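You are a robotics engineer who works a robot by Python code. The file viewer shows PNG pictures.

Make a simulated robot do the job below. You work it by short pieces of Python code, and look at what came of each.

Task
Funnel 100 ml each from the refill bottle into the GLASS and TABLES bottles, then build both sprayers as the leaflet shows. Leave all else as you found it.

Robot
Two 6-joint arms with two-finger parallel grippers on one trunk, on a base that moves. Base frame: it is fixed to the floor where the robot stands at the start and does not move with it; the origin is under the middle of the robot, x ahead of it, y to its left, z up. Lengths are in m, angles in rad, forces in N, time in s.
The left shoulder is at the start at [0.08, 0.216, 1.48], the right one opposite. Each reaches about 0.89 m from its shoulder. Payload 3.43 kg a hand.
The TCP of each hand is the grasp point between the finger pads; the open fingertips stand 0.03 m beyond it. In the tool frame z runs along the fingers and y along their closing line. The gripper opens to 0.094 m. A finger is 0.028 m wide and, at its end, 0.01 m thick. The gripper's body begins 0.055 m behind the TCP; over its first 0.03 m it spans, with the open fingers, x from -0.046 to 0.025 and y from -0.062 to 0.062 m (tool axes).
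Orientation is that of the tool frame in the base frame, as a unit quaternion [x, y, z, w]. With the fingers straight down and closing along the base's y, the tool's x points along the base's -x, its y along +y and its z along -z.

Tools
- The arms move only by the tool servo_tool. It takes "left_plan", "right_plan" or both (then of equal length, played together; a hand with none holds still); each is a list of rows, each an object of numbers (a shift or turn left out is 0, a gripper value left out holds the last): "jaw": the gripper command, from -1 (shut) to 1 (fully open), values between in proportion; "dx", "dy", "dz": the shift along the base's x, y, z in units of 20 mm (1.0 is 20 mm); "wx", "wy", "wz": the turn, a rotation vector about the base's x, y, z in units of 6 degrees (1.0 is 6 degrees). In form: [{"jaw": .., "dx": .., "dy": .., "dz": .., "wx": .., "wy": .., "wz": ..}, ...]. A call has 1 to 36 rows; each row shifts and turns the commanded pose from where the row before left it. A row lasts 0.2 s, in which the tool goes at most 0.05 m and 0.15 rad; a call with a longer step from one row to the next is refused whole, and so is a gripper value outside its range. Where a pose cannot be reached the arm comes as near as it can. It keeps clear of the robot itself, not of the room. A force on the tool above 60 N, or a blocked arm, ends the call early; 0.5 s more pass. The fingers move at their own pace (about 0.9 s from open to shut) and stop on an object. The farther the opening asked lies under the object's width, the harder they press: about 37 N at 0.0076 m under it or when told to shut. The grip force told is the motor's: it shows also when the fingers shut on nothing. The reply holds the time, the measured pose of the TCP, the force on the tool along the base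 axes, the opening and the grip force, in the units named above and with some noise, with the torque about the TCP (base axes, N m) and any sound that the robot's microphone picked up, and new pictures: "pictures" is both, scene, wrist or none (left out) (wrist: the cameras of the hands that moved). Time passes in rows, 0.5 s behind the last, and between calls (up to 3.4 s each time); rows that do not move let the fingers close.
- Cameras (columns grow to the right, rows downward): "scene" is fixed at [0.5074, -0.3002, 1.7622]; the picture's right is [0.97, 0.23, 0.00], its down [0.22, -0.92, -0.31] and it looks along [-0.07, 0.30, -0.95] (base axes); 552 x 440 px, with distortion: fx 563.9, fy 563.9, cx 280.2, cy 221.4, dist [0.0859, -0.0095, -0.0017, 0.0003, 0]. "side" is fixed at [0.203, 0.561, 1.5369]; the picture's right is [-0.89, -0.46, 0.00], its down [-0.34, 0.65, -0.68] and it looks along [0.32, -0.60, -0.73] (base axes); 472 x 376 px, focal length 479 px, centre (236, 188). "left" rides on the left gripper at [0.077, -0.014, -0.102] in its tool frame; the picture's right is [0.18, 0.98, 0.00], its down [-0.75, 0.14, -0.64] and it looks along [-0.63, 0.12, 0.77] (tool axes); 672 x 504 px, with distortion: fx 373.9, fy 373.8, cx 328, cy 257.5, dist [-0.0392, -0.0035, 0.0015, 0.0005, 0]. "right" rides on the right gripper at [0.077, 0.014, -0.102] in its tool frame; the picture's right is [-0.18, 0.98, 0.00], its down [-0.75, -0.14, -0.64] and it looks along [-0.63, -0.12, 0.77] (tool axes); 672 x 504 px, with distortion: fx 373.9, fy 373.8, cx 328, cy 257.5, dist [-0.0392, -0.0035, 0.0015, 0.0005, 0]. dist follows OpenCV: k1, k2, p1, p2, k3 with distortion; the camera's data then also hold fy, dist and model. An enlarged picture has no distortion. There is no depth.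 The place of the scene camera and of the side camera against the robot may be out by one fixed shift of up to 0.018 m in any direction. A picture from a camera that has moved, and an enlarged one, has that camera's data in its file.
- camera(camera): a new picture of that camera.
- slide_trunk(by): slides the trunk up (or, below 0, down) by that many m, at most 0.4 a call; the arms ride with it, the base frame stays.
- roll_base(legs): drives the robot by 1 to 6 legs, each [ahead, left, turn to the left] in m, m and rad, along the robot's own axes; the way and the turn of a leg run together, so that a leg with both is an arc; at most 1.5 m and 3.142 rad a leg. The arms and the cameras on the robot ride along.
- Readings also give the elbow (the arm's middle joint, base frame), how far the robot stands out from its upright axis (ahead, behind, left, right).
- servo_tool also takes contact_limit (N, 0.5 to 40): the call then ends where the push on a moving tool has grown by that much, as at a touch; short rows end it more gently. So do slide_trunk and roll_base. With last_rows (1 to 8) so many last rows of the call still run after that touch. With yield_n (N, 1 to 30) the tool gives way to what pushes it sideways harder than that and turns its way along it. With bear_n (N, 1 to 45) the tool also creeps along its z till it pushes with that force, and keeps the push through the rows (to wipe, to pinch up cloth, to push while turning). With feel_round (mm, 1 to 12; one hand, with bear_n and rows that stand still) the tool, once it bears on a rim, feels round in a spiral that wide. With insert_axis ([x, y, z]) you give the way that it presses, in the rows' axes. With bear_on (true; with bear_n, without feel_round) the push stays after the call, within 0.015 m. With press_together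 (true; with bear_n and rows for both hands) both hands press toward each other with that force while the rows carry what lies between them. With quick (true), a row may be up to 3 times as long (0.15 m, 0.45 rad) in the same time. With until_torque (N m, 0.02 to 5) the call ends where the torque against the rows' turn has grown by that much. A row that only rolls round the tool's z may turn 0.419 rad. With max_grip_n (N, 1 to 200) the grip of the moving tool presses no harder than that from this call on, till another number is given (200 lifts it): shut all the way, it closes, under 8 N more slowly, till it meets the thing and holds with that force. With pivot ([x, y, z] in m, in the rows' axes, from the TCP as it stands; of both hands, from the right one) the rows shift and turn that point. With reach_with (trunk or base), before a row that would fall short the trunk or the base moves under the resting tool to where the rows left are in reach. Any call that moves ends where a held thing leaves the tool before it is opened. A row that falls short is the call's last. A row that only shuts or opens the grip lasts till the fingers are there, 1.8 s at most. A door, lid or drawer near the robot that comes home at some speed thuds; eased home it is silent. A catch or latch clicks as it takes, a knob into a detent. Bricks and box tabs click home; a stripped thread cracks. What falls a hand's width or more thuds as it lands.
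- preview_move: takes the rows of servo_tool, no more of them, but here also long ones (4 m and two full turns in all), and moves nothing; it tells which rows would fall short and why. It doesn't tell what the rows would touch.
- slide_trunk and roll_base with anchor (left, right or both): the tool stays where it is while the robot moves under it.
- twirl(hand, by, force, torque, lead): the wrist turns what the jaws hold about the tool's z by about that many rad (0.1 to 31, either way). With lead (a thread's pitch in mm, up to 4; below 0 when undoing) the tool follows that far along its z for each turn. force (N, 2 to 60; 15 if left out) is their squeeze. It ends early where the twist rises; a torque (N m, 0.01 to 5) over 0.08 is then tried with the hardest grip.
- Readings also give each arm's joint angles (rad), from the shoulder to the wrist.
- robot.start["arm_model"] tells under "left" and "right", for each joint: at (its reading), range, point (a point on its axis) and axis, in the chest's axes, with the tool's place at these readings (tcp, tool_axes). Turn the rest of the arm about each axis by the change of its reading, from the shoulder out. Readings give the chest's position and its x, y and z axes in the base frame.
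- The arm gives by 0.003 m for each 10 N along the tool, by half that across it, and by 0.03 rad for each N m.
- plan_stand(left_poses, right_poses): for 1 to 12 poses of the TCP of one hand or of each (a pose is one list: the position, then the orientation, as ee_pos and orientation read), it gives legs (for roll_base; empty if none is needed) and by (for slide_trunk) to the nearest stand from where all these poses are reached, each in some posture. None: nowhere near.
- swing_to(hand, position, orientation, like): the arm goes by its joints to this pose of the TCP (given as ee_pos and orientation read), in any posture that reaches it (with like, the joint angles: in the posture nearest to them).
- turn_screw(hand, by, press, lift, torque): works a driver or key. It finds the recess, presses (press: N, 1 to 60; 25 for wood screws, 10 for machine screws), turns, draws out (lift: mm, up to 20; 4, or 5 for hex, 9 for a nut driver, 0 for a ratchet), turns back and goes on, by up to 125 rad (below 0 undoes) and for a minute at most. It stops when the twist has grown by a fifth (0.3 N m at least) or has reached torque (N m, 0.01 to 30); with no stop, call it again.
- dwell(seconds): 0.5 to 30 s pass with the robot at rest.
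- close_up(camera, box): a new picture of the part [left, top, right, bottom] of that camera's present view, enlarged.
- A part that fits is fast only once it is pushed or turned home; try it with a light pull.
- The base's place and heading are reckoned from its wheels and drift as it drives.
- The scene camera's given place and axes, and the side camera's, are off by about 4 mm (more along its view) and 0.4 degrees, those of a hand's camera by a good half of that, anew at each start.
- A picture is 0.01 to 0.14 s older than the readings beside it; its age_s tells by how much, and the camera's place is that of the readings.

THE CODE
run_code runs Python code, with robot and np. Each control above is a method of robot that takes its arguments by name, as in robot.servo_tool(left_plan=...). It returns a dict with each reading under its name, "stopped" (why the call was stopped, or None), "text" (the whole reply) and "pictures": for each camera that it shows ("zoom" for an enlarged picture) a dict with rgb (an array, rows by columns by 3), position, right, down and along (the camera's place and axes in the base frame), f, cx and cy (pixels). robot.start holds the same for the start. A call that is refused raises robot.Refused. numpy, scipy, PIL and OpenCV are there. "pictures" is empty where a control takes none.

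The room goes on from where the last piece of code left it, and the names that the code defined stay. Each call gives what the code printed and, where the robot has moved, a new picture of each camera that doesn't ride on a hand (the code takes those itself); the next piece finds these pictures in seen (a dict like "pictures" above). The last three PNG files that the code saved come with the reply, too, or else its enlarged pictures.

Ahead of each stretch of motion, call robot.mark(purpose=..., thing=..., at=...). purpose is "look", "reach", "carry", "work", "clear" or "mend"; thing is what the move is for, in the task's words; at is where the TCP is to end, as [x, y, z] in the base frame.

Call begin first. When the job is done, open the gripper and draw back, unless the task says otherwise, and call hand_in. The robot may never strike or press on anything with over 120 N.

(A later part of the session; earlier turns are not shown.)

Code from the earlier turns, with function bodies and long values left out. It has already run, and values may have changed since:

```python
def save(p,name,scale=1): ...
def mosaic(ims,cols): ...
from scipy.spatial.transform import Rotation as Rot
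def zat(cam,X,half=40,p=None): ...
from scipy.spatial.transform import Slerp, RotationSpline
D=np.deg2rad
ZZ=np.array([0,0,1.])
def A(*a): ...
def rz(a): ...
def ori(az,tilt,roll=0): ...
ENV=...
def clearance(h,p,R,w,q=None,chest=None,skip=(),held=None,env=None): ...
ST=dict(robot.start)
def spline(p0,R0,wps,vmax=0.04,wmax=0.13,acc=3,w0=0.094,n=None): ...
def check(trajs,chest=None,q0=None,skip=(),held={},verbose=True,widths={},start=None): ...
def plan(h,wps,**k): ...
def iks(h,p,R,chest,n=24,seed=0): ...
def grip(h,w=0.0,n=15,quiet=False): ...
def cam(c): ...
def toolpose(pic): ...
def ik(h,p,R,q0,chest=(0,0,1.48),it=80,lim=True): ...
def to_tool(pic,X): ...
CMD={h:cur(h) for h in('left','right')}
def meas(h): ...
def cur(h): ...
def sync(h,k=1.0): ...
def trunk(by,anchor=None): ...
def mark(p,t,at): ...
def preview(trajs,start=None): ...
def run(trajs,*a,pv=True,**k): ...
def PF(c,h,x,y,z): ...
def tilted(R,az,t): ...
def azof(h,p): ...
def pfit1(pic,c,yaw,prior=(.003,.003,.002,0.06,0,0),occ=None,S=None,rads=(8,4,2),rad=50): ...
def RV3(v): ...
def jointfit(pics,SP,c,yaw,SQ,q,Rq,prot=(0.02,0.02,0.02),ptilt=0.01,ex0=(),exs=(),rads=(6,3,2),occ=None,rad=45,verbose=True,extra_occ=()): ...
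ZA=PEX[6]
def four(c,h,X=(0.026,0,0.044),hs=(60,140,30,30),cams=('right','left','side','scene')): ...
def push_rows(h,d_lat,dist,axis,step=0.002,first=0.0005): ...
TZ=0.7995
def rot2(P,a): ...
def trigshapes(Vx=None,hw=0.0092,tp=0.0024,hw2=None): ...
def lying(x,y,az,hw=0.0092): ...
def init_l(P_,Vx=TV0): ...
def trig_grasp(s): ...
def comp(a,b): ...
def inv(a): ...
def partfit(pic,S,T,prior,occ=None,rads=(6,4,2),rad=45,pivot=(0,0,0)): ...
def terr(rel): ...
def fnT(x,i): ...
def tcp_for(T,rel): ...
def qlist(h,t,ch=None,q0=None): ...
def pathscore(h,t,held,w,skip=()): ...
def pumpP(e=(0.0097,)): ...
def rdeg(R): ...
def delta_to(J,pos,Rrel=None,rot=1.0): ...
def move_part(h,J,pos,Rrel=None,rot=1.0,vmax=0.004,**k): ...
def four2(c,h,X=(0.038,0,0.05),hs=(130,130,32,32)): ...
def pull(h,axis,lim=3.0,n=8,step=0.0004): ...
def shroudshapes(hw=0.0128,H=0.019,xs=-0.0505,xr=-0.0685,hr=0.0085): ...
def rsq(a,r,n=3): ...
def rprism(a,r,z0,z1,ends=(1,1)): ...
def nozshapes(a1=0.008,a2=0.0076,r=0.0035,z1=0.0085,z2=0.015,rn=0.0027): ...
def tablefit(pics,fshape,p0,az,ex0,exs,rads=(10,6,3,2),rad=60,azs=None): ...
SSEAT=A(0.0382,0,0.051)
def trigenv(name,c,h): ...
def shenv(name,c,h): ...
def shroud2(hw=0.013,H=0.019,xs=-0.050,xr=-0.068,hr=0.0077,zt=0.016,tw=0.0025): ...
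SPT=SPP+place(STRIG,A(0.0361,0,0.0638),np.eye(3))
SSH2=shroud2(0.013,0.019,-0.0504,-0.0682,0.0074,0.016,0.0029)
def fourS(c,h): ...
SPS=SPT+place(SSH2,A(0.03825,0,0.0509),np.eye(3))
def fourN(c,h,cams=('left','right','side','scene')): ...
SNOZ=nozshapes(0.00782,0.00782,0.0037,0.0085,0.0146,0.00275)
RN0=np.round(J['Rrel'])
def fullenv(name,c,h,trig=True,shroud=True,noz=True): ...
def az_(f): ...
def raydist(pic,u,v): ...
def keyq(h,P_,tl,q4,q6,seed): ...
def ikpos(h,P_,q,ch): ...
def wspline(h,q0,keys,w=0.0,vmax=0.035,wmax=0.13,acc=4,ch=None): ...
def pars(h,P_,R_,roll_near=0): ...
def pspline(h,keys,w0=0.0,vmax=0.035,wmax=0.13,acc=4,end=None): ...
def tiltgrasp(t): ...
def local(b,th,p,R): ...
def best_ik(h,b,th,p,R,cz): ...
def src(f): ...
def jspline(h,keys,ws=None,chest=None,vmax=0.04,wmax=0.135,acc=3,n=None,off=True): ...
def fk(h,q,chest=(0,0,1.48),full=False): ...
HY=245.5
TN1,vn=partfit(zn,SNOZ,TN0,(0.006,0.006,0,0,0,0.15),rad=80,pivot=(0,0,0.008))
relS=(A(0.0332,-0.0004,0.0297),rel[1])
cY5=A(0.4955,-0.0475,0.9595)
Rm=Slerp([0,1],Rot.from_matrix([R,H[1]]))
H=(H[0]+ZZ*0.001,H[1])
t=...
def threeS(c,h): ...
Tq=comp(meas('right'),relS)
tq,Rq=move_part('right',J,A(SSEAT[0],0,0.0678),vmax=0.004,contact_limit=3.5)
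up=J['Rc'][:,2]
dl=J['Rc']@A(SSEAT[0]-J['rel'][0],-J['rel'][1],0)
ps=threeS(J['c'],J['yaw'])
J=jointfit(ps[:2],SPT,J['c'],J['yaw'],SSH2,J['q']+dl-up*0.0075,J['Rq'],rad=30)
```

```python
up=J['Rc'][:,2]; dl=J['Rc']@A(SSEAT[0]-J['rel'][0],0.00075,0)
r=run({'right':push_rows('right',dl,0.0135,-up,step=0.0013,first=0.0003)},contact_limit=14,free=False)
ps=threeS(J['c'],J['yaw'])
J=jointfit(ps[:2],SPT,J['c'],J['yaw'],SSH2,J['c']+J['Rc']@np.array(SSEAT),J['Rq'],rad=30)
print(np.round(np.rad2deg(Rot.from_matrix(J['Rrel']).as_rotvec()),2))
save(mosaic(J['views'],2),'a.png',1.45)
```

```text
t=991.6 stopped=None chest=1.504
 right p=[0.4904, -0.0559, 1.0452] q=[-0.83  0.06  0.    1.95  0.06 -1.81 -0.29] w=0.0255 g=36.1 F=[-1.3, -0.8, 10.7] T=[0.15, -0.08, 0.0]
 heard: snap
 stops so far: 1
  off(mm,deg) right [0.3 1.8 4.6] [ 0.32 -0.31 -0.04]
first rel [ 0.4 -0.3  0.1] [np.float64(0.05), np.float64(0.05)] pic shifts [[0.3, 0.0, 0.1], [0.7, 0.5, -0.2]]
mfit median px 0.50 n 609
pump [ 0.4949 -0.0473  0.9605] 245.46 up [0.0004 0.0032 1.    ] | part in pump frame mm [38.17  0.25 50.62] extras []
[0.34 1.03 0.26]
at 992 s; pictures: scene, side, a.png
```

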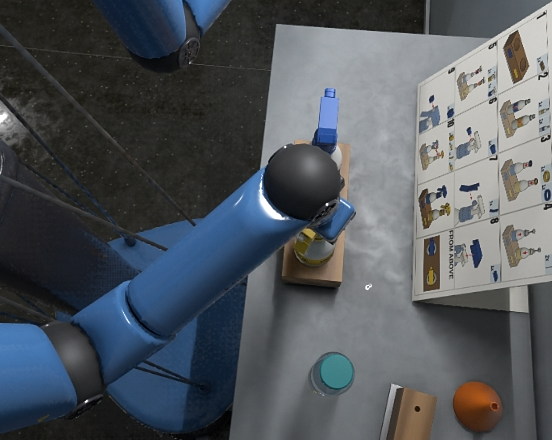

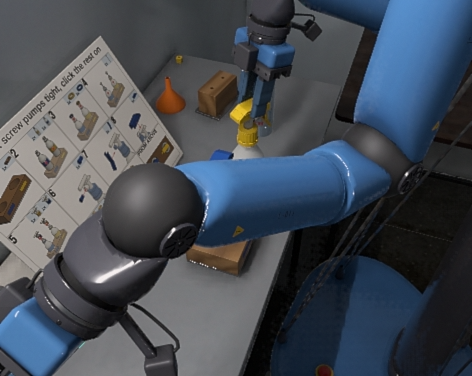

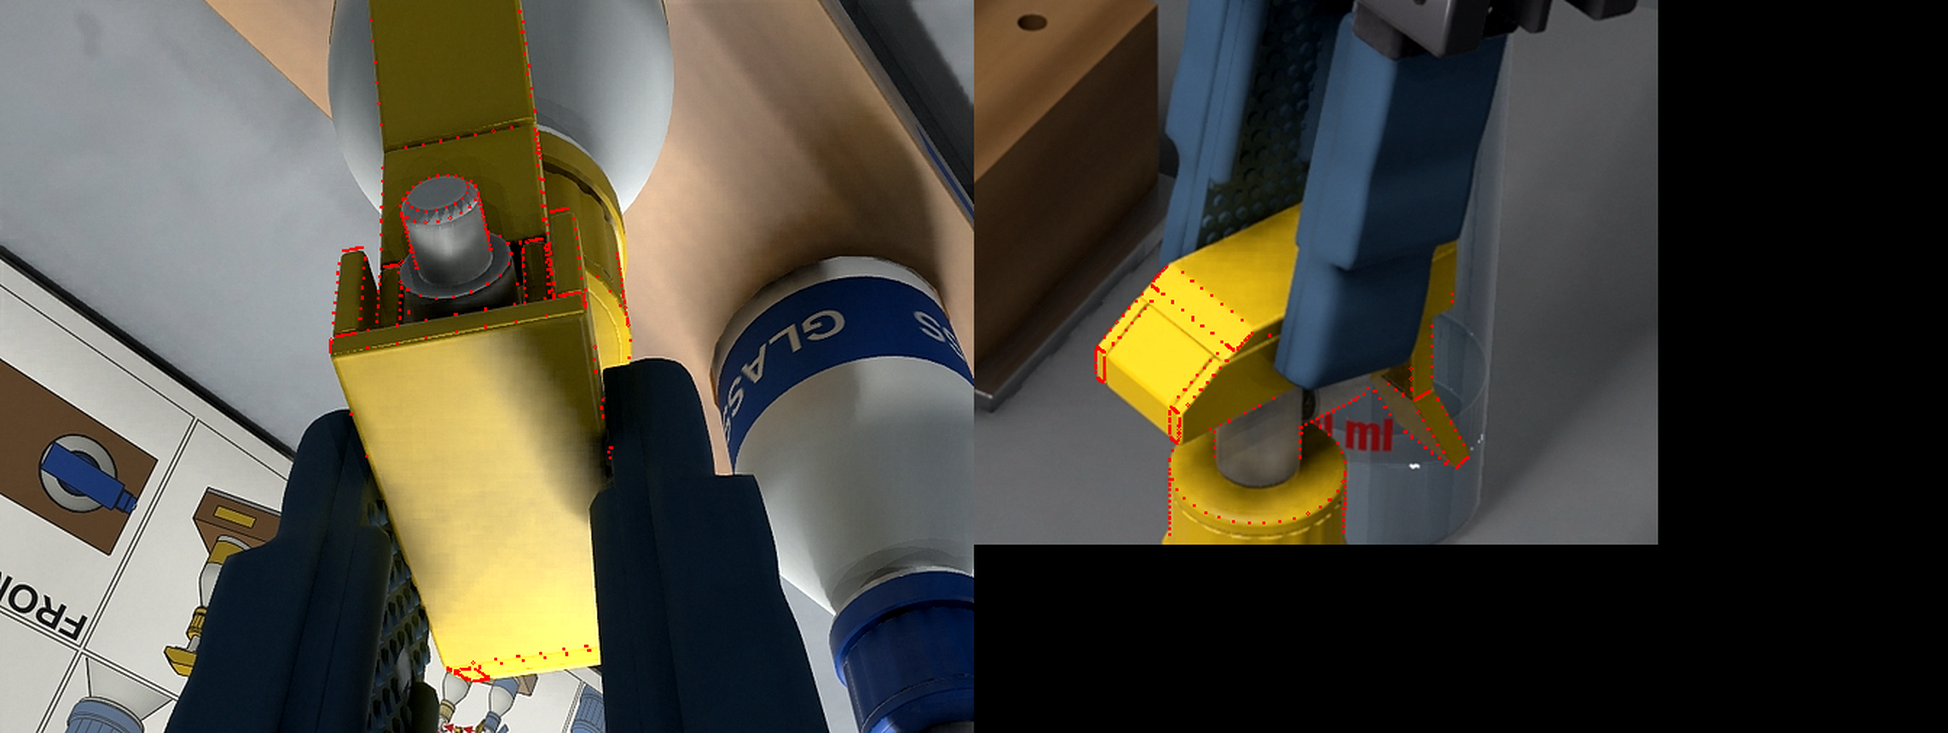

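```python
pseat=meas('right')[0].copy(); p,R=cur('right')
r=run({'right':[(p+ZZ*s,R,0.0) for s in (0.001,0.0025,0.004,0.0052,0.006,0.006,0.006,0.006)]},free=False)
print('lifted',np.round((meas('right')[0]-pseat)*1000,1))
ps=threeS(J['c'],J['yaw'])
J2=jointfit(ps[:2],SPT,J['c']+ZZ*0.002,J['yaw'],SSH2,J['q']+ZZ*0.002,J['Rq'],rad=30)
print(np.round(np.rad2deg(Rot.from_matrix(J2['Rrel']).as_rotvec()),2))
```

```text
t=997.7 stopped=None chest=1.505
 right p=[0.49, -0.0551, 1.0488] q=[-0.83  0.06  0.    1.96  0.06 -1.82 -0.29] w=0.0255 g=36.9 F=[0.8, 1.8, -2.4] mean=[0.3, 1.16, -1.96] T=[0.16, -0.13, 0.0]
 stops so far: 1
  off(mm,deg) right [-0.1  2.6  2.2] [ 0.1  -0.18 -0.04]
lifted [-0.4  0.8  3.6]
first rel [-0.   0.1 -0.3] [np.float64(0.11), np.float64(0.11)] pic shifts [[0.1, -0.9, -0.4], [0.1, 0.0, 0.0]]
mfit median px 0.49 n 617
pump [ 0.4951 -0.048   0.9619] 245.51 up [-0.0009  0.0067  1.    ] | part in pump frame mm [38.05  0.22 50.43] extras []
[0.15 1.12 0.34]
at 999 s; pictures: scene, side, 1484_zoom.png, 1486_zoom.png, 1488_zoom.png
```

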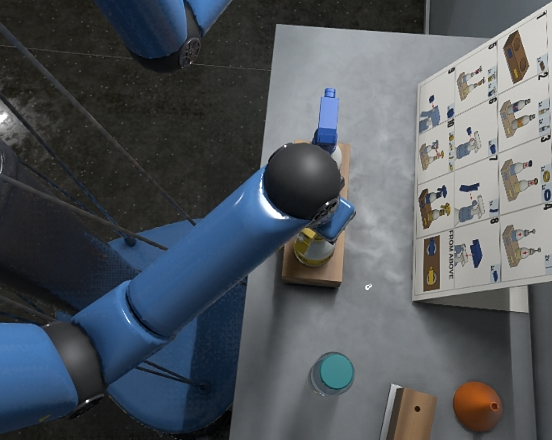

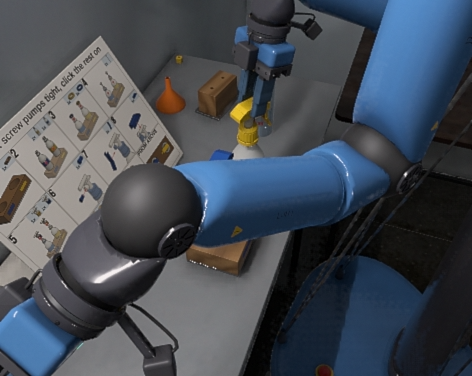

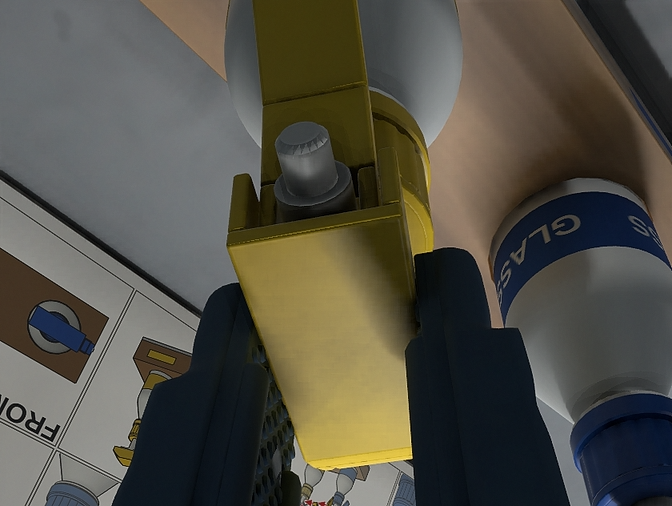

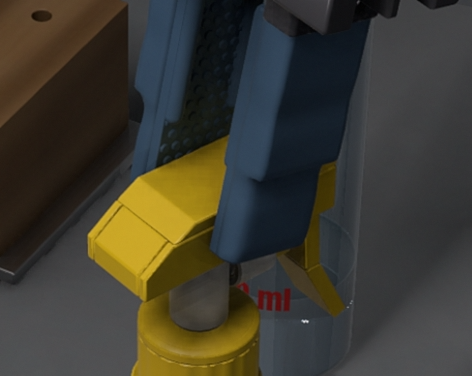

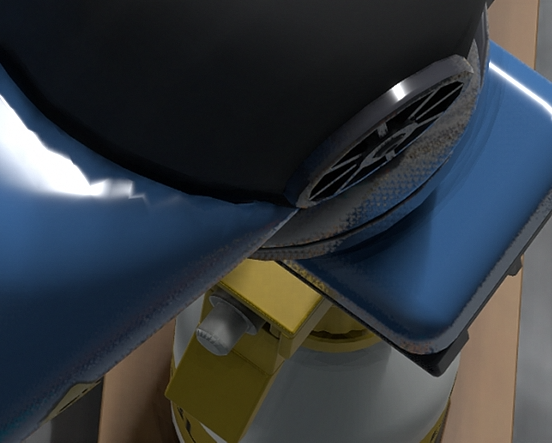

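```python
cY5=A(J['c'][0],J['c'][1],0.9600); HY=245.5
TT=12
def nozgrasp(T):
    a=np.rad2deg(np.arctan2(T[1][1,0],T[1][0,0])); a=(a+45)%90-45
    Rn=ori(a,TT); return (A(T[0][0],T[0][1],TZ+0.003+0.014*np.sin(D(TT)))+rz(a)@A(0.0008,0,0)-0.03*Rn[:,2]+Rn[:,1]*0.0008,Rn)
GN=nozgrasp(TN1); CZN=1.31
P0=GN[0]+ZZ*(0.045+1.505-CZN); print(np.round(GN[0],4),np.round(P0,4))
fullenv('ypump',cY5,HY,noz=False)
p,R=cur('right'); p1=p-ZZ*0.0025; Rm=Slerp([0,1],Rot.from_matrix([R,GN[1]]))
t0=[(p-ZZ*0.0013,R,0.0),(p1,R,0.0),(p1,R,0.0),(p1,R,0.046)]
t=spline(p1,R,[(p1+ZZ*0.022,R,0.046),(p1+A(0.02,-0.018,0.04),R,0.046),(A(0.62,-0.17,1.09),Rm(0.3).as_matrix(),0.044),(P0,GN[1],0.04)],w0=0.046,acc=3)
q_,_=check({'right':t}); print(preview({'right':t0+t}))
CH=np.array(ST['chest position']); chl=A(CH[0],CH[1],CZN)
print(clearance('right',P0-ZZ*(1.505-CZN),GN[1],0.04,q_['right'],chl)[:4])
print([np.round(q,2) for q in iks('right',GN[0],GN[1],chl,n=6)])
```

```text
[ 0.8841 -0.4064  0.8348] [ 0.8841 -0.4064  1.0748]
rows 16 {'right': {'err': 0.0, 'dq': 0.19, 'marg': 0.06, 'err_i': 15, 'dq_i': 13, 'j': (5, 4)}} armarm (0.1761, 'leftelbow', 'rightbody', 0)
  near: [('r', 'ypumps', 0.0098, 'finger', 0), ('r', 'ypumpt', 0.0157, 'finger', 0), ('r', 'ypump2', 0.0165, 'finger', 0), ('r', 'ypump3', 0.0192, 'finger', 0), ('r', 'wall', 0.0528, 'motor', 15), ('r', 'rcap', 0.0899, 'finger', 6), ('r', 'refill', 0.105, 'finger', 6)]
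  q: {'right': array([ 0.09,  0.85,  0.  ,  0.79,  0.07, -1.44, -0.36])}
every row is in reach
[(0.0346, 'ynozzle', 'finger'), (0.0475, 'table', 'finger'), (0.0528, 'wall', 'motor'), (0.0847, 'rcap', 'elbow')]
[array([ 0.09,  0.89,  0.  ,  0.57,  0.08, -1.26, -0.38])]
at 1002 s; pictures: scene, side
```

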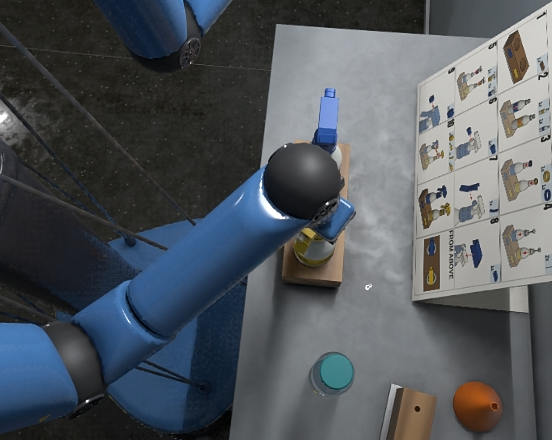

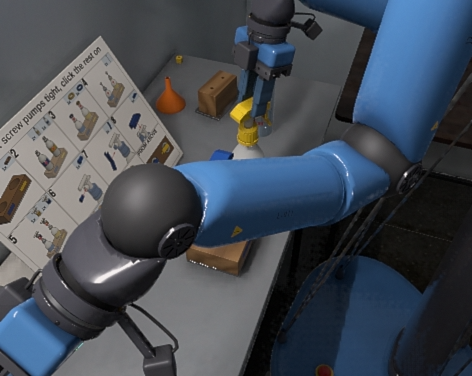

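```python
mark('clear','yellow shroud',p1+ZZ*0.03)
r=run({'right':t0},free=False)
assert not r['stopped'] and r['right_width']>0.04
mark('reach','yellow nozzle',P0-ZZ*(1.505-CZN))
r=run({'right':t})
assert not r['stopped']
Xw=PF(cY5,HY,0.01,0,0.05); zs=[zat('scene',Xw,45),zat('side',Xw,42)]
fy=[pfit1(z,cY5,HY,S=SPS) for z in zs]
for f in fy: print(np.round(f[0],4),round(f[1],2))
r=trunk(CZN-ST['chest position'][2])
zn=zat('right',TN1[0]+ZZ*0.008,60)
TN2,vn=partfit(zn,SNOZ,TN1,(0.004,0.004,0,0,0,0.1),rad=70,pivot=(0,0,0.008))
print('nozzle',np.round(TN2[0],4),np.rad2deg(np.arctan2(TN2[1][1,0],TN2[1][0,0])))
save(mosaic([fy[0][2]['rgb'],fy[1][2]['rgb'],vn,cam('right')['rgb']],2),'a.png',1.2)
```

```text
t=1004.0 stopped=None chest=1.505
 right p=[0.4892, -0.0576, 1.0461] q=[-0.83  0.06  0.    1.95  0.07 -1.82 -0.29] w=0.0456 g=0.1 F=[-0.3, 0.2, 0.7] mean=[0.58, 0.05, 1.41] T=[0.03, 0.01, 0.01]
 stops so far: 1
  off(mm,deg) right [-0.9  0.1  2. ] [ 0.04  0.34 -0.06]
t=1007.9 stopped=None chest=1.505
 right p=[0.8836, -0.4056, 1.0753] q=[ 0.09  0.84  0.    0.8   0.08 -1.45 -0.36] w=0.0407 g=0.1 F=[0.5, -0.1, -1.4] T=[0.0, 0.02, 0.01]
 stops so far: 1
  off(mm,deg) right [-0.5  0.8  0.5] [0.19 0.21 0.11]
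mfit median px 0.50 n 381
mfit median px 0.50 n 347
[ 0.4952 -0.0518  0.9627] 245.77
[ 0.4947 -0.0484  0.9607] 245.57
t=1014.5 stopped=None chest=1.313
 left p=[0.436, 0.5331, 0.9547] q=[ 1.15  0.    0.    2.05 -0.   -1.05 -1.  ] w=0.0699 g=0.2 F=[-0.9, -0.2, -0.3] T=[-0.03, 0.02, -0.03]
 right p=[0.8824, -0.4048, 0.8807] q=[ 0.09  0.84  0.    0.8   0.08 -1.44 -0.36] w=0.0407 g=0.0 F=[0.0, 0.5, 0.6] T=[-0.01, 0.01, -0.03]
 stops so far: 1
  off left [ 0.  -0.1 -1.9]
  off right [-1.6  1.3 -2.6]
mfit median px 0.55 n 209
nozzle [ 0.8897 -0.4057  0.7995] 107.09503500587215
at 1016 s; pictures: scene, side, a.png
```

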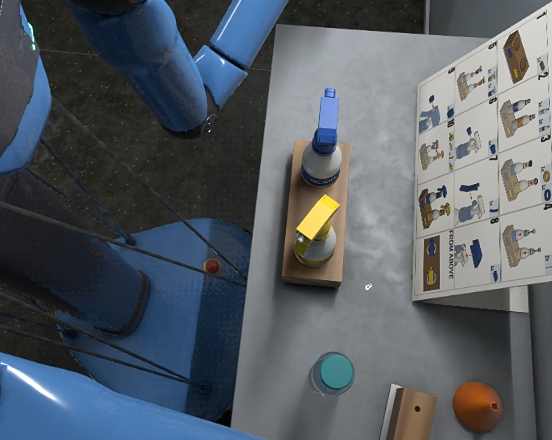

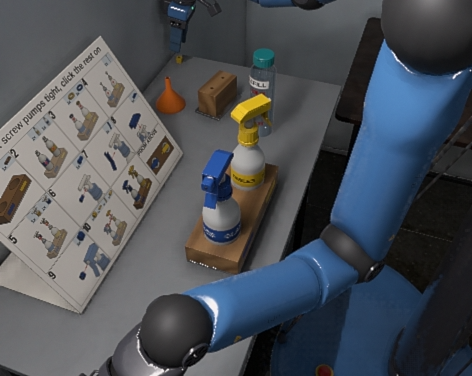

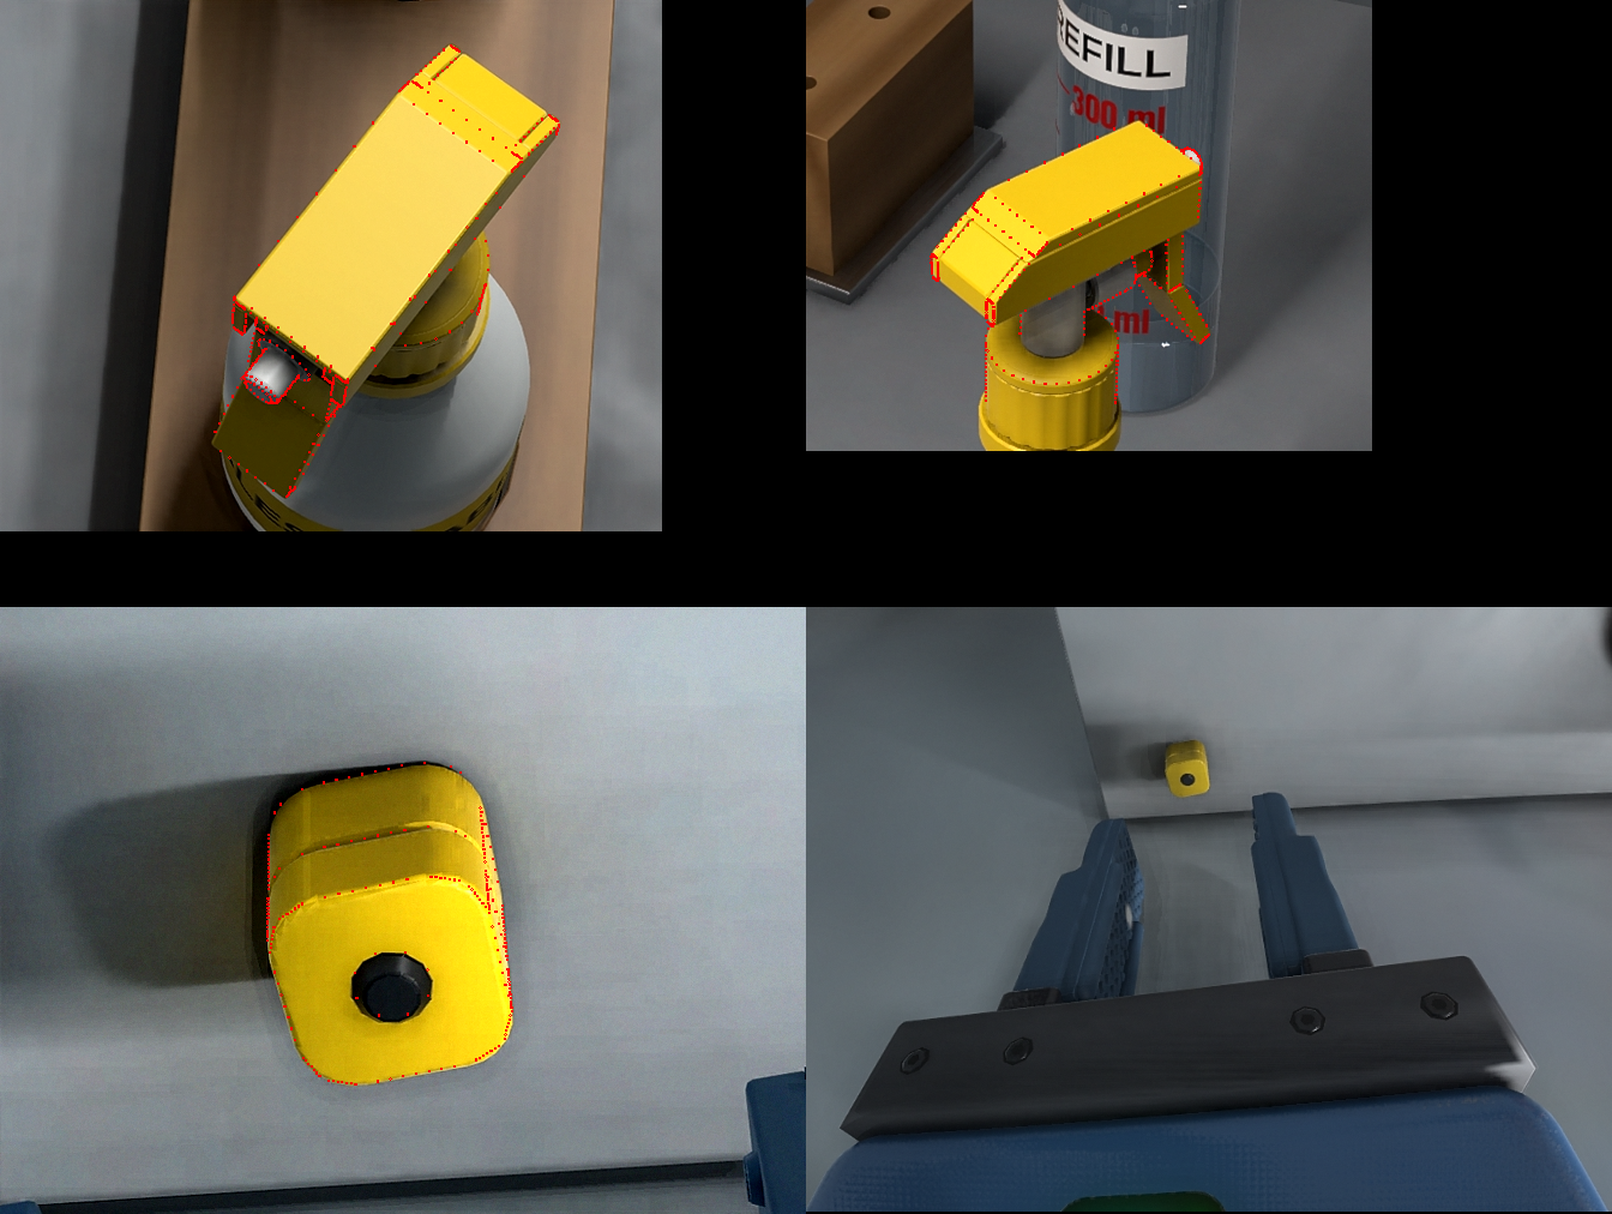

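```python
sync('right'); GN=nozgrasp(TN2); GN=(GN[0]+ZZ*0.0007,GN[1])
t=plan('right',[(GN[0]+ZZ*0.02,GN[1],0.034),(GN[0],GN[1],0.032)],vmax=0.014,acc=2)
check({'right':t})
mark('reach','yellow nozzle',GN[0])
r=run({'right':t},free=False)
zn=zat('right',TN2[0]+ZZ*0.008,85)
TN3,vn=partfit(zn,SNOZ,TN2,(0.004,0.004,0,0,0,0.1),rad=50,pivot=(0,0,0.008))
print('nozzle',np.round(TN3[0],4),np.rad2deg(np.arctan2(TN3[1][1,0],TN3[1][0,0])))
rel=comp(inv(toolpose(zn)),TN3); print('in tool',np.round(rel[0]*1000,1),np.round(rel[1],3))
save(vn,'a.png',1.3)
```

```text
rows 5 {'right': {'err': 0.0, 'dq': 0.07, 'marg': 0.27, 'err_i': 4, 'dq_i': 3, 'j': (3, 4)}} armarm (0.3113, 'leftupper', 'rightupper', 0)
  near: [('r', 'ynozzle', 0.0009, 'finger', 4), ('r', 'table', 0.0032, 'finger', 4), ('r', 'wall', 0.0518, 'motor', 2), ('r', 'holder', 0.0841, 'cam', 4), ('r', 'rcap', 0.087, 'elbow', 0)]
  q: {'right': array([ 0.09,  0.91,  0.  ,  0.52,  0.08, -1.23, -0.41])}
t=1017.8 stopped=None chest=1.313
 right p=[0.8863, -0.4057, 0.8347] q=[ 0.09  0.91  0.    0.52  0.08 -1.23 -0.4 ] w=0.0362 g=0.1 F=[0.4, 0.0, 0.0] T=[0.01, -0.02, -0.01]
 stops so far: 1
  off(mm,deg) right [ 2.   0.8 -0.8] [-0.31  0.23 -0.24]
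mfit median px 0.52 n 210
nozzle [ 0.8889 -0.4058  0.7995] 107.28515568390117
in tool [ 5.   0.1 36.8] [[ 0.009  0.979 -0.204]
 [ 1.    -0.011 -0.005]
 [-0.007 -0.204 -0.979]]
at 1018 s; pictures: scene, side, a.png
```

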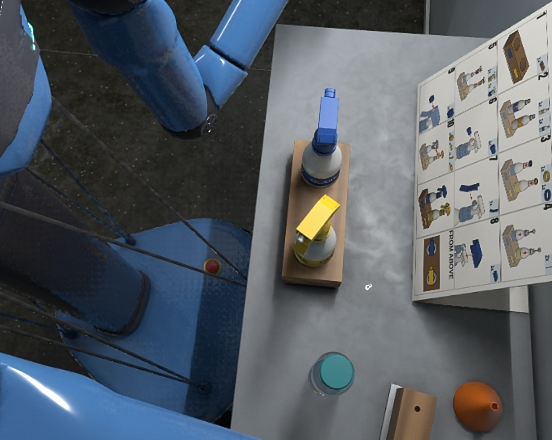

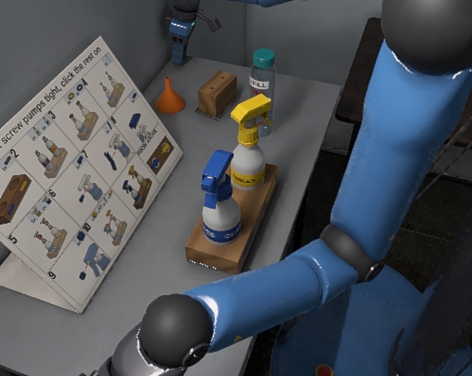

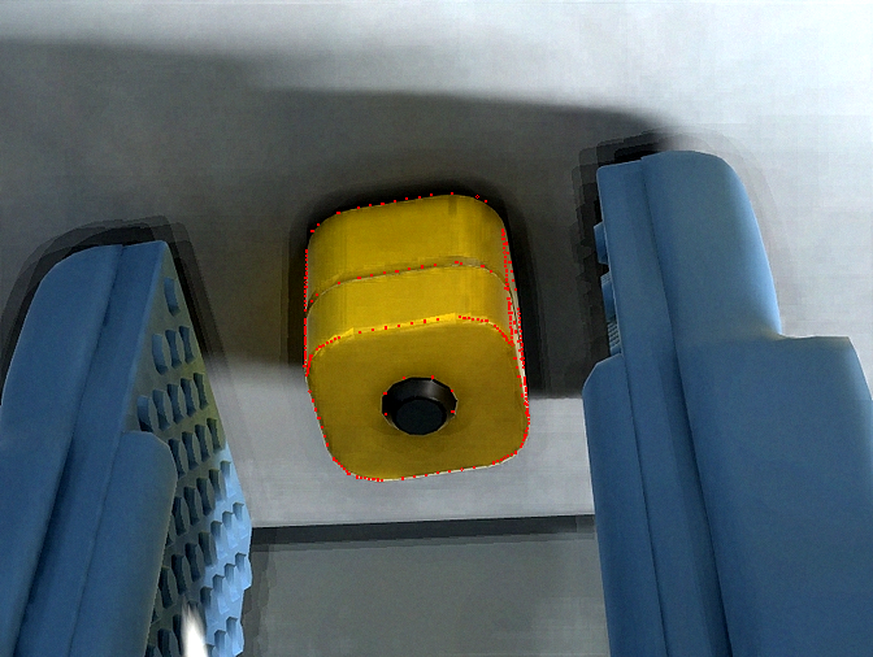

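```python
r=grip('right',0.0,200)
zn=zat('right',TN2[0]+ZZ*0.008,85)
TN4,vn=partfit(zn,SNOZ,(TN3[0]-toolpose(zn)[1][:,1]*0.0009,TN3[1]),(0.002,0.002,0,0,0,0.03),rad=30,pivot=(0,0,0.008))
relN=comp(inv(toolpose(zn)),TN4); print('in tool',np.round(relN[0]*1000,1),np.round(relN[1],3))
print(RN0)
save(vn,'a.png',1.3)
```

```text
t=1022.4 stopped=None chest=1.313
 right p=[0.885, -0.406, 0.8349] q=[ 0.09  0.9   0.    0.53  0.08 -1.24 -0.4 ] w=0.0152 g=36.9 F=[-0.1, -0.4, -0.1] mean=[-0.1, 0.13, -0.1] T=[0.01, 0.03, 0.02]
 stops so far: 1
mfit median px 0.49 n 70
in tool [ 3.5 -0.8 37.1] [[ 0.011  0.979 -0.204]
 [ 1.    -0.012 -0.003]
 [-0.005 -0.204 -0.979]]
[[-0. -0.  1.]
 [-1.  0. -0.]
 [-0. -1. -0.]]
at 1023 s; pictures: scene, side, a.png
```

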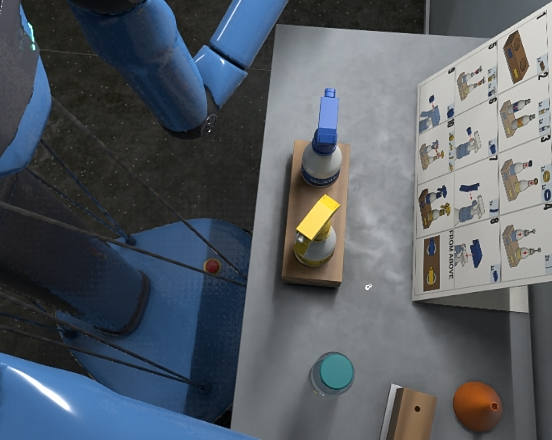

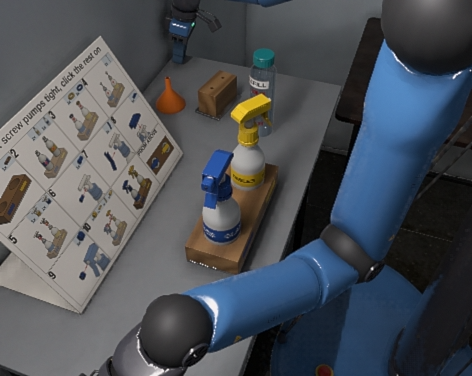

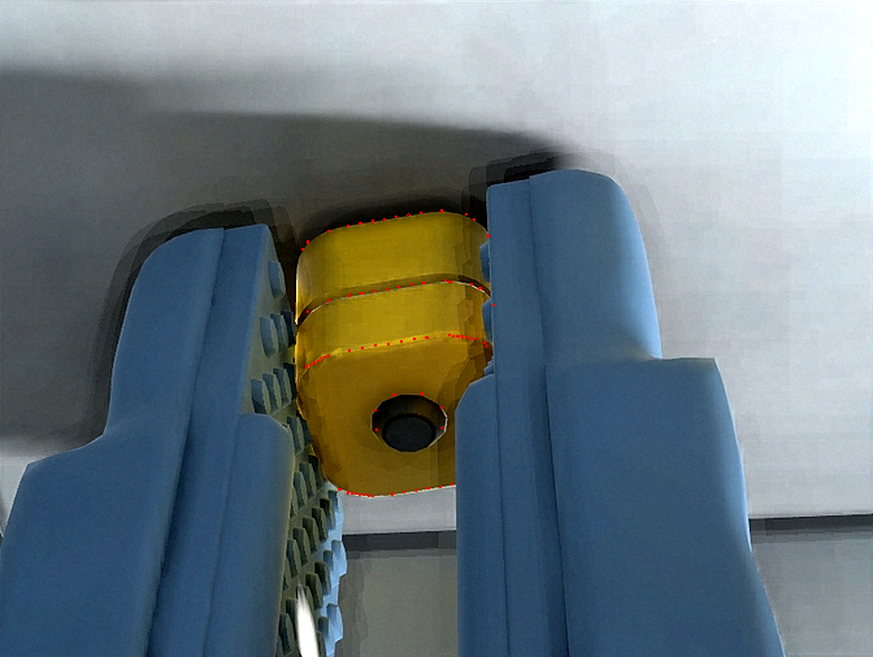

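```python
ENV.pop('ynozzle',None)
mark('carry','yellow nozzle',meas('right')[0]+ZZ*0.192)
r=trunk(1.506-ST['chest position'][2])
for h in CMD: sync(h)
CH=np.array(ST['chest position'])
RNY=np.array([[0,0,1.],[1,0,0],[0,1,0]])
cY6=A(0.4949,-0.0475,0.9600); HY=245.6; fullenv('ypump',cY6,HY,noz=False)
relN=(relN[0],np.array([[0,np.cos(D(11.8)),-np.sin(D(11.8))],[1,0,0],[0,-np.sin(D(11.8)),-np.cos(D(11.8))]]))
HN=tcp_for((PF(cY6,HY,0.062,0,ZA),rz(HY)@RNY),relN); print(np.round(HN[0],4),np.round(HN[1][:,2],3),np.round(HN[1][:,0],3))
print([np.round(q,2) for q in iks('right',*HN,CH,n=14)])
RL=ori(HY-180,0); azl=azof('left',cY6)
for dz,tl_ in ((0,0),(0.02,0),(0.035,0),(0.045,3),(0.06,6),(0.078,9),(0.078,12),(0.095,16)):
    Rr_=tilted(RL,azl,tl_); p_=cY6+A(0,0,0.004+dz)-0.03*Rr_[:,2]
    q,e=ik('left',p_,Rr_,A(-0.4,-0.2,0,2.06,0,-1.86,1.53),CH); print(dz,tl_,round(e,4),np.round(q,2),clearance('left',p_,Rr_,0.06,q,CH)[:2])
```

```text
t=1026.0 stopped=None chest=1.502
 left p=[0.4363, 0.5317, 1.146] q=[ 1.15  0.    0.    2.06 -0.   -1.06 -1.  ] w=0.0699 g=0.1 F=[0.3, 0.0, -0.1] T=[0.0, 0.0, 0.03]
 right p=[0.8858, -0.406, 1.0289] q=[ 0.09  0.9   0.    0.54  0.08 -1.25 -0.4 ] w=0.0152 g=36.9 F=[0.3, -0.1, -0.4] T=[0.01, -0.01, -0.02]
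 stops so far: 1
  off left [ 0.3 -1.5  1.1]
  off right [1.5 0.5 4.2]
[ 0.4547 -0.138   1.0236] [ 0.404  0.891 -0.204] [0.084 0.186 0.979]
[array([-0.29, -0.54,  0.  ,  1.88,  1.5 , -0.83,  1.45]), array([-0.29, -0.54,  0.  ,  1.88, -1.65,  0.83, -1.69])]
0 0 0.0 [-0.42 -0.17  0.    2.05  0.   -1.88  1.56] [(0.0104, 'Tfl', 'finger'), (0.012, 'ypump', 'finger')]
0.02 0 0.0 [-0.42 -0.16  0.    2.1   0.   -1.94  1.56] [(0.012, 'ypump', 'finger'), (0.0154, 'Tneck', 'finger')]
0.035 0 0.0 [-0.42 -0.15  0.    2.14  0.   -1.99  1.56] [(0.017, 'ypumps', 'finger'), (0.02, 'ypump', 'finger')]
0.045 3 0.0 [-0.41 -0.17  0.    2.19  0.   -1.97  1.56] [(0.016, 'ypumps', 'finger'), (0.02, 'ypump3', 'finger')]
0.06 6 0.0 [-0.41 -0.19  0.    2.26  0.   -1.96  1.56] [(0.0164, 'ypumps', 'finger'), (0.0221, 'ypump3', 'finger')]
0.078 9 0.0 [-0.41 -0.21  0.    2.32  0.   -1.96  1.56] [(0.0182, 'ypumps', 'finger'), (0.0257, 'ypump2', 'finger')]
0.078 12 0.0 [-0.41 -0.24  0.    2.35  0.   -1.9   1.56] [(0.0173, 'ypumps', 'finger'), (0.0248, 'ypump2', 'finger')]
0.095 16 0.0 [-0.41 -0.27  0.    2.42  0.   -1.87  1.56] [(0.0261, 'ypumps', 'finger'), (0.0333, 'ypump2', 'finger')]
at 1026 s; pictures: scene, side
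```

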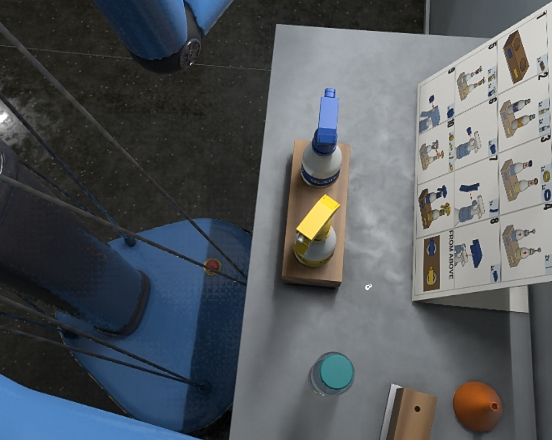

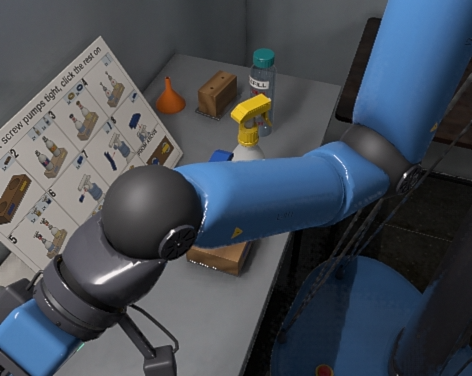

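```python
def qhold(dz,tl_):
    Rr_=tilted(RL,azl,tl_); p_=cY6+A(0,0,0.004+dz)-0.03*Rr_[:,2]
    return ik('left',p_,Rr_,A(-0.4,-0.2,0,2.06,0,-1.86,1.53),CH)[0]
ql0=ik('left',*cur('left'),ST['left_joint angles'],CH)[0]; qr0=ik('right',*cur('right'),ST['right_joint angles'],CH)[0]
kl=[ql0,A(0.55,-0.08,0,2.25,0,-1.45,0.1),A(-0.1,-0.22,0,2.4,0,-1.78,1.2),qhold(0.092,15),qhold(0.055,8),qhold(0.022,2),qhold(0,0)]
tl=jspline('left',kl,ws=[0.07,0.07,0.07,0.07,0.066,0.058,0.054],acc=5,vmax=0.035)
qH=ik('right',*HN,A(-0.29,-0.54,0,1.88,1.5,-0.83,1.45),CH)[0]; qH2=ik('right',HN[0]+rz(HY)@A(0.035,0.008,0.012),HN[1],qH,CH)[0]
kr=[qr0,A(0.2,0.35,0,1.35,0.35,-1.3,0.1),A(0.15,-0.25,0,1.8,1.1,-1.1,0.9),qH2,qH]
tr=jspline('right',kr,acc=5,vmax=0.035)
print(len(tl),len(tr)); n=max(len(tl),len(tr))
tr=jspline('right',kr,acc=5,n=n); tl=jspline('left',kl,ws=[0.07,0.07,0.07,0.07,0.066,0.058,0.054],acc=5,n=n)
heldN=np.array([relN[0]+relN[1]@A(x,y,z) for x in (-0.008,0.008) for y in (-0.008,0.008) for z in (0,0.016)])
check({'left':tl,'right':tr},held={'right':heldN})
print([ (np.round(a[0],3).tolist(),np.round(b[0],3).tolist()) for a,b in list(zip(tl,tr))[::3]])
Q=qlist('left',tl); print(np.round(np.sin(Q[:,0])*-Q[:,1],2).max())
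print(min([clearance('right',*t_[:2],0.015,q_,CH,held=heldN,env={k:ENV[k] for k in ('refill','rcap')})[0] for t_,q_ in zip(tr,qlist('right',tr))]))
print(min([clearance('left',*t_,q_,CH,env={k:ENV[k] for k in ENV if k.startswith('bpump')})[0] for t_,q_ in zip(tl,Q)]))
print(preview({'left':tl,'right':tr}))
```

```text
26 27
rows 27 {'left': {'err': 0.0, 'dq': 0.14, 'marg': 0.1, 'err_i': 26, 'dq_i': 12, 'j': (5, 24)}, 'right': {'err': 0.0, 'dq': 0.16, 'marg': 0.33, 'err_i': 26, 'dq_i': 4, 'j': (3, 0)}} armarm (0.0453, 'leftcam', 'rightfinger', 26)
  near: [('r', 'rcap', -0.0079, 'finger', 18), ('l', 'Tfl', 0.0082, 'finger', 26), ('l', 'ypump', 0.009, 'finger', 26), ('l', 'Tneck', 0.0116, 'finger', 25), ('l', 'ypumps', 0.0138, 'finger', 25), ('r', 'ypump2', 0.0142, 'held', 26), ('r', 'refill', 0.0161, 'finger', 18)]
  q: {'left': array([-0.42, -0.17,  0.  ,  2.05,  0.  , -1.88,  1.56]), 'right': array([-0.29, -0.54,  0.  ,  1.88,  1.5 , -0.83,  1.45])}
[([0.442, 0.528, 1.146], [0.884, -0.408, 1.027]), ([0.486, 0.489, 1.146], [0.865, -0.421, 1.016]), ([0.545, 0.411, 1.142], [0.802, -0.413, 1.006]), ([0.585, 0.321, 1.135], [0.733, -0.358, 0.988]), ([0.6, 0.224, 1.128], [0.683, -0.309, 0.995]), ([0.585, 0.127, 1.119], [0.633, -0.269, 1.009]), ([0.547, 0.038, 1.103], [0.569, -0.238, 1.016]), ([0.493, -0.042, 1.086], [0.496, -0.207, 1.02]), ([0.494, -0.047, 1.014], [0.45, -0.159, 1.032])]
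0.04
(-0.0105, 'rcap', 'finger')
(0.0381, 'bpumps', 'finger')
every row is in reach
at 1030 s; pictures: scene, side
```

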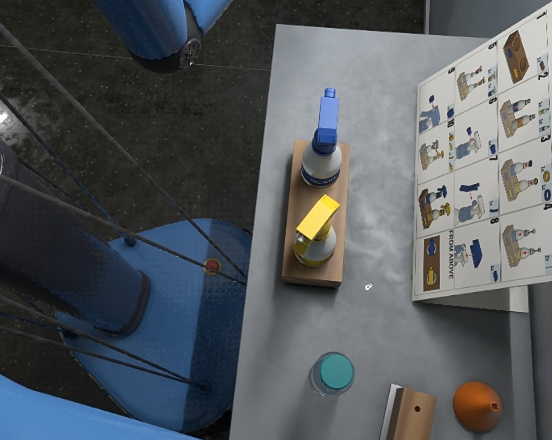

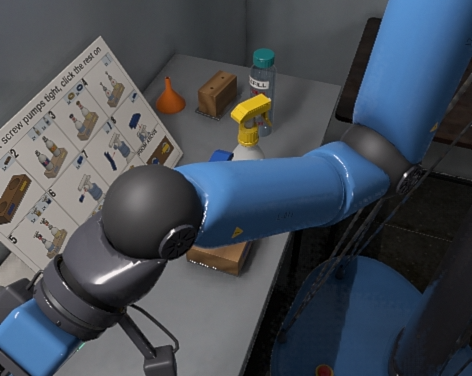

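```python
kr=[qr0,A(0.15,0.42,0,1.47,0.4,-1.35,0.15),A(0.05,-0.22,0,2.02,1.15,-1.1,0.95),qH2,qH]
n=max(len(jspline('right',kr,acc=5,vmax=0.035)),26)
tr=jspline('right',kr,acc=5,n=n); tl=jspline('left',kl,ws=[0.07,0.07,0.07,0.07,0.066,0.058,0.054],acc=5,n=n)
check({'left':tl,'right':tr},held={'right':heldN})
print([ (np.round(b[0],3).tolist()) for a,b in list(zip(tl,tr))[::2]])
print(min([clearance('right',*t_[:2],0.015,q_,CH,held=heldN,env={k:ENV[k] for k in ('refill','rcap')})[0] for t_,q_ in zip(tr,qlist('right',tr))]))
print(preview({'left':tl,'right':tr}))
print([np.round(a[0]-cY6,4).tolist() for a in tl[-8:]])
```

```text
rows 29 {'left': {'err': 0.0, 'dq': 0.13, 'marg': 0.1, 'err_i': 28, 'dq_i': 13, 'j': (5, 26)}, 'right': {'err': 0.0, 'dq': 0.17, 'marg': 0.33, 'err_i': 28, 'dq_i': 4, 'j': (3, 0)}} armarm (0.0453, 'leftcam', 'rightfinger', 28)
  near: [('l', 'Tfl', 0.0082, 'finger', 28), ('l', 'ypump', 0.009, 'finger', 28), ('l', 'Tneck', 0.0116, 'finger', 28), ('l', 'ypumps', 0.0137, 'finger', 26), ('r', 'ypump2', 0.0142, 'held', 28), ('l', 'ypump3', 0.0171, 'finger', 26), ('l', 'ypump2', 0.0233, 'finger', 25)]
  q: {'left': array([-0.42, -0.17,  0.  ,  2.05,  0.  , -1.88,  1.56]), 'right': array([-0.29, -0.54,  0.  ,  1.88,  1.5 , -0.83,  1.45])}
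[[0.887, -0.406, 1.031], [0.889, -0.407, 1.041], [0.882, -0.404, 1.066], [0.853, -0.387, 1.089], [0.808, -0.354, 1.09], [0.767, -0.315, 1.1], [0.728, -0.279, 1.117], [0.687, -0.248, 1.132], [0.646, -0.225, 1.134], [0.605, -0.209, 1.116], [0.56, -0.199, 1.09], [0.514, -0.192, 1.064], [0.467, -0.182, 1.042], [0.45, -0.159, 1.031], [0.455, -0.138, 1.024]]
(0.0468, 'rcap', 'motor')
every row is in reach
[[0.0298, 0.0462, 0.135], [0.0126, 0.0219, 0.13], [-0.0075, 0.0033, 0.1237], [-0.0044, 0.0019, 0.094], [-0.001, 0.0004, 0.0701], [-0.0013, 0.0006, 0.0521], [-0.0004, 0.0002, 0.04], [-0.0, 0.0, 0.034]]
at 1033 s; pictures: scene, side
```

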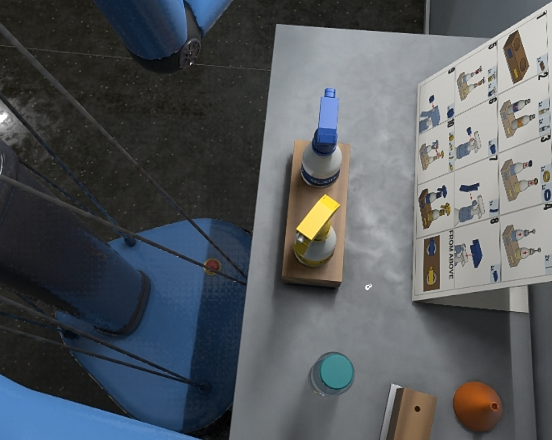

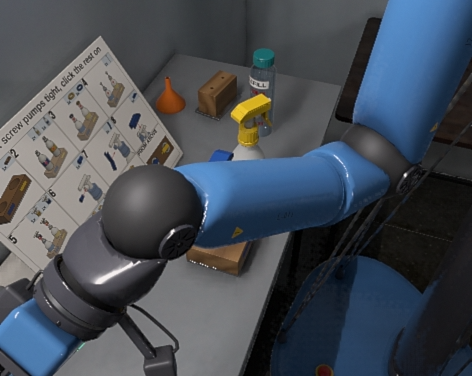

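```python
mark('carry','yellow nozzle',HN[0])
r=run({'left':tl,'right':tr})
ps=fourN(cY6,HY)
zl=zat('left',PF(cY6,HY,0.015,0,0.045),200)
fl=pfit1(zl,cY6,HY,S=SPS,prior=(.003,.003,.001,0.04,0,0))
print('pump by left',np.round(fl[0],4),round(fl[1],2),'in tool',np.round(to_tool(zl,fl[0]+ZZ*0.012)*1000,1))
save(mosaic([p['rgb'] for p in ps]+[fl[2]['rgb']],3),'a.png',0.98)
```

```text
t=1039.8 stopped=None chest=1.502
 left p=[0.4944, -0.0449, 0.9945] q=[-0.41 -0.18  0.    2.05  0.   -1.87  1.55] w=0.0536 g=0.1 F=[0.3, -0.1, 1.6] T=[0.01, 0.0, -0.05]
 right p=[0.4553, -0.1375, 1.0228] q=[-0.29 -0.54  0.    1.88  1.49 -0.83  1.45] w=0.0152 g=36.5 F=[0.6, 0.3, -0.5] T=[-0.01, -0.01, 0.02]
 stops so far: 1
  off(mm,deg) left [-0.5  2.6  0.5] [-0.07 -0.32  0.16]
  off(mm,deg) right [ 0.6  0.5 -0.8] [-0.22  0.12 -0.17]
mfit median px 0.49 n 299
pump by left [ 0.4942 -0.0475  0.9589] 245.57 in tool [ 2.1 -1.7 22.2]
at 1041 s; pictures: scene, side, a.png
```

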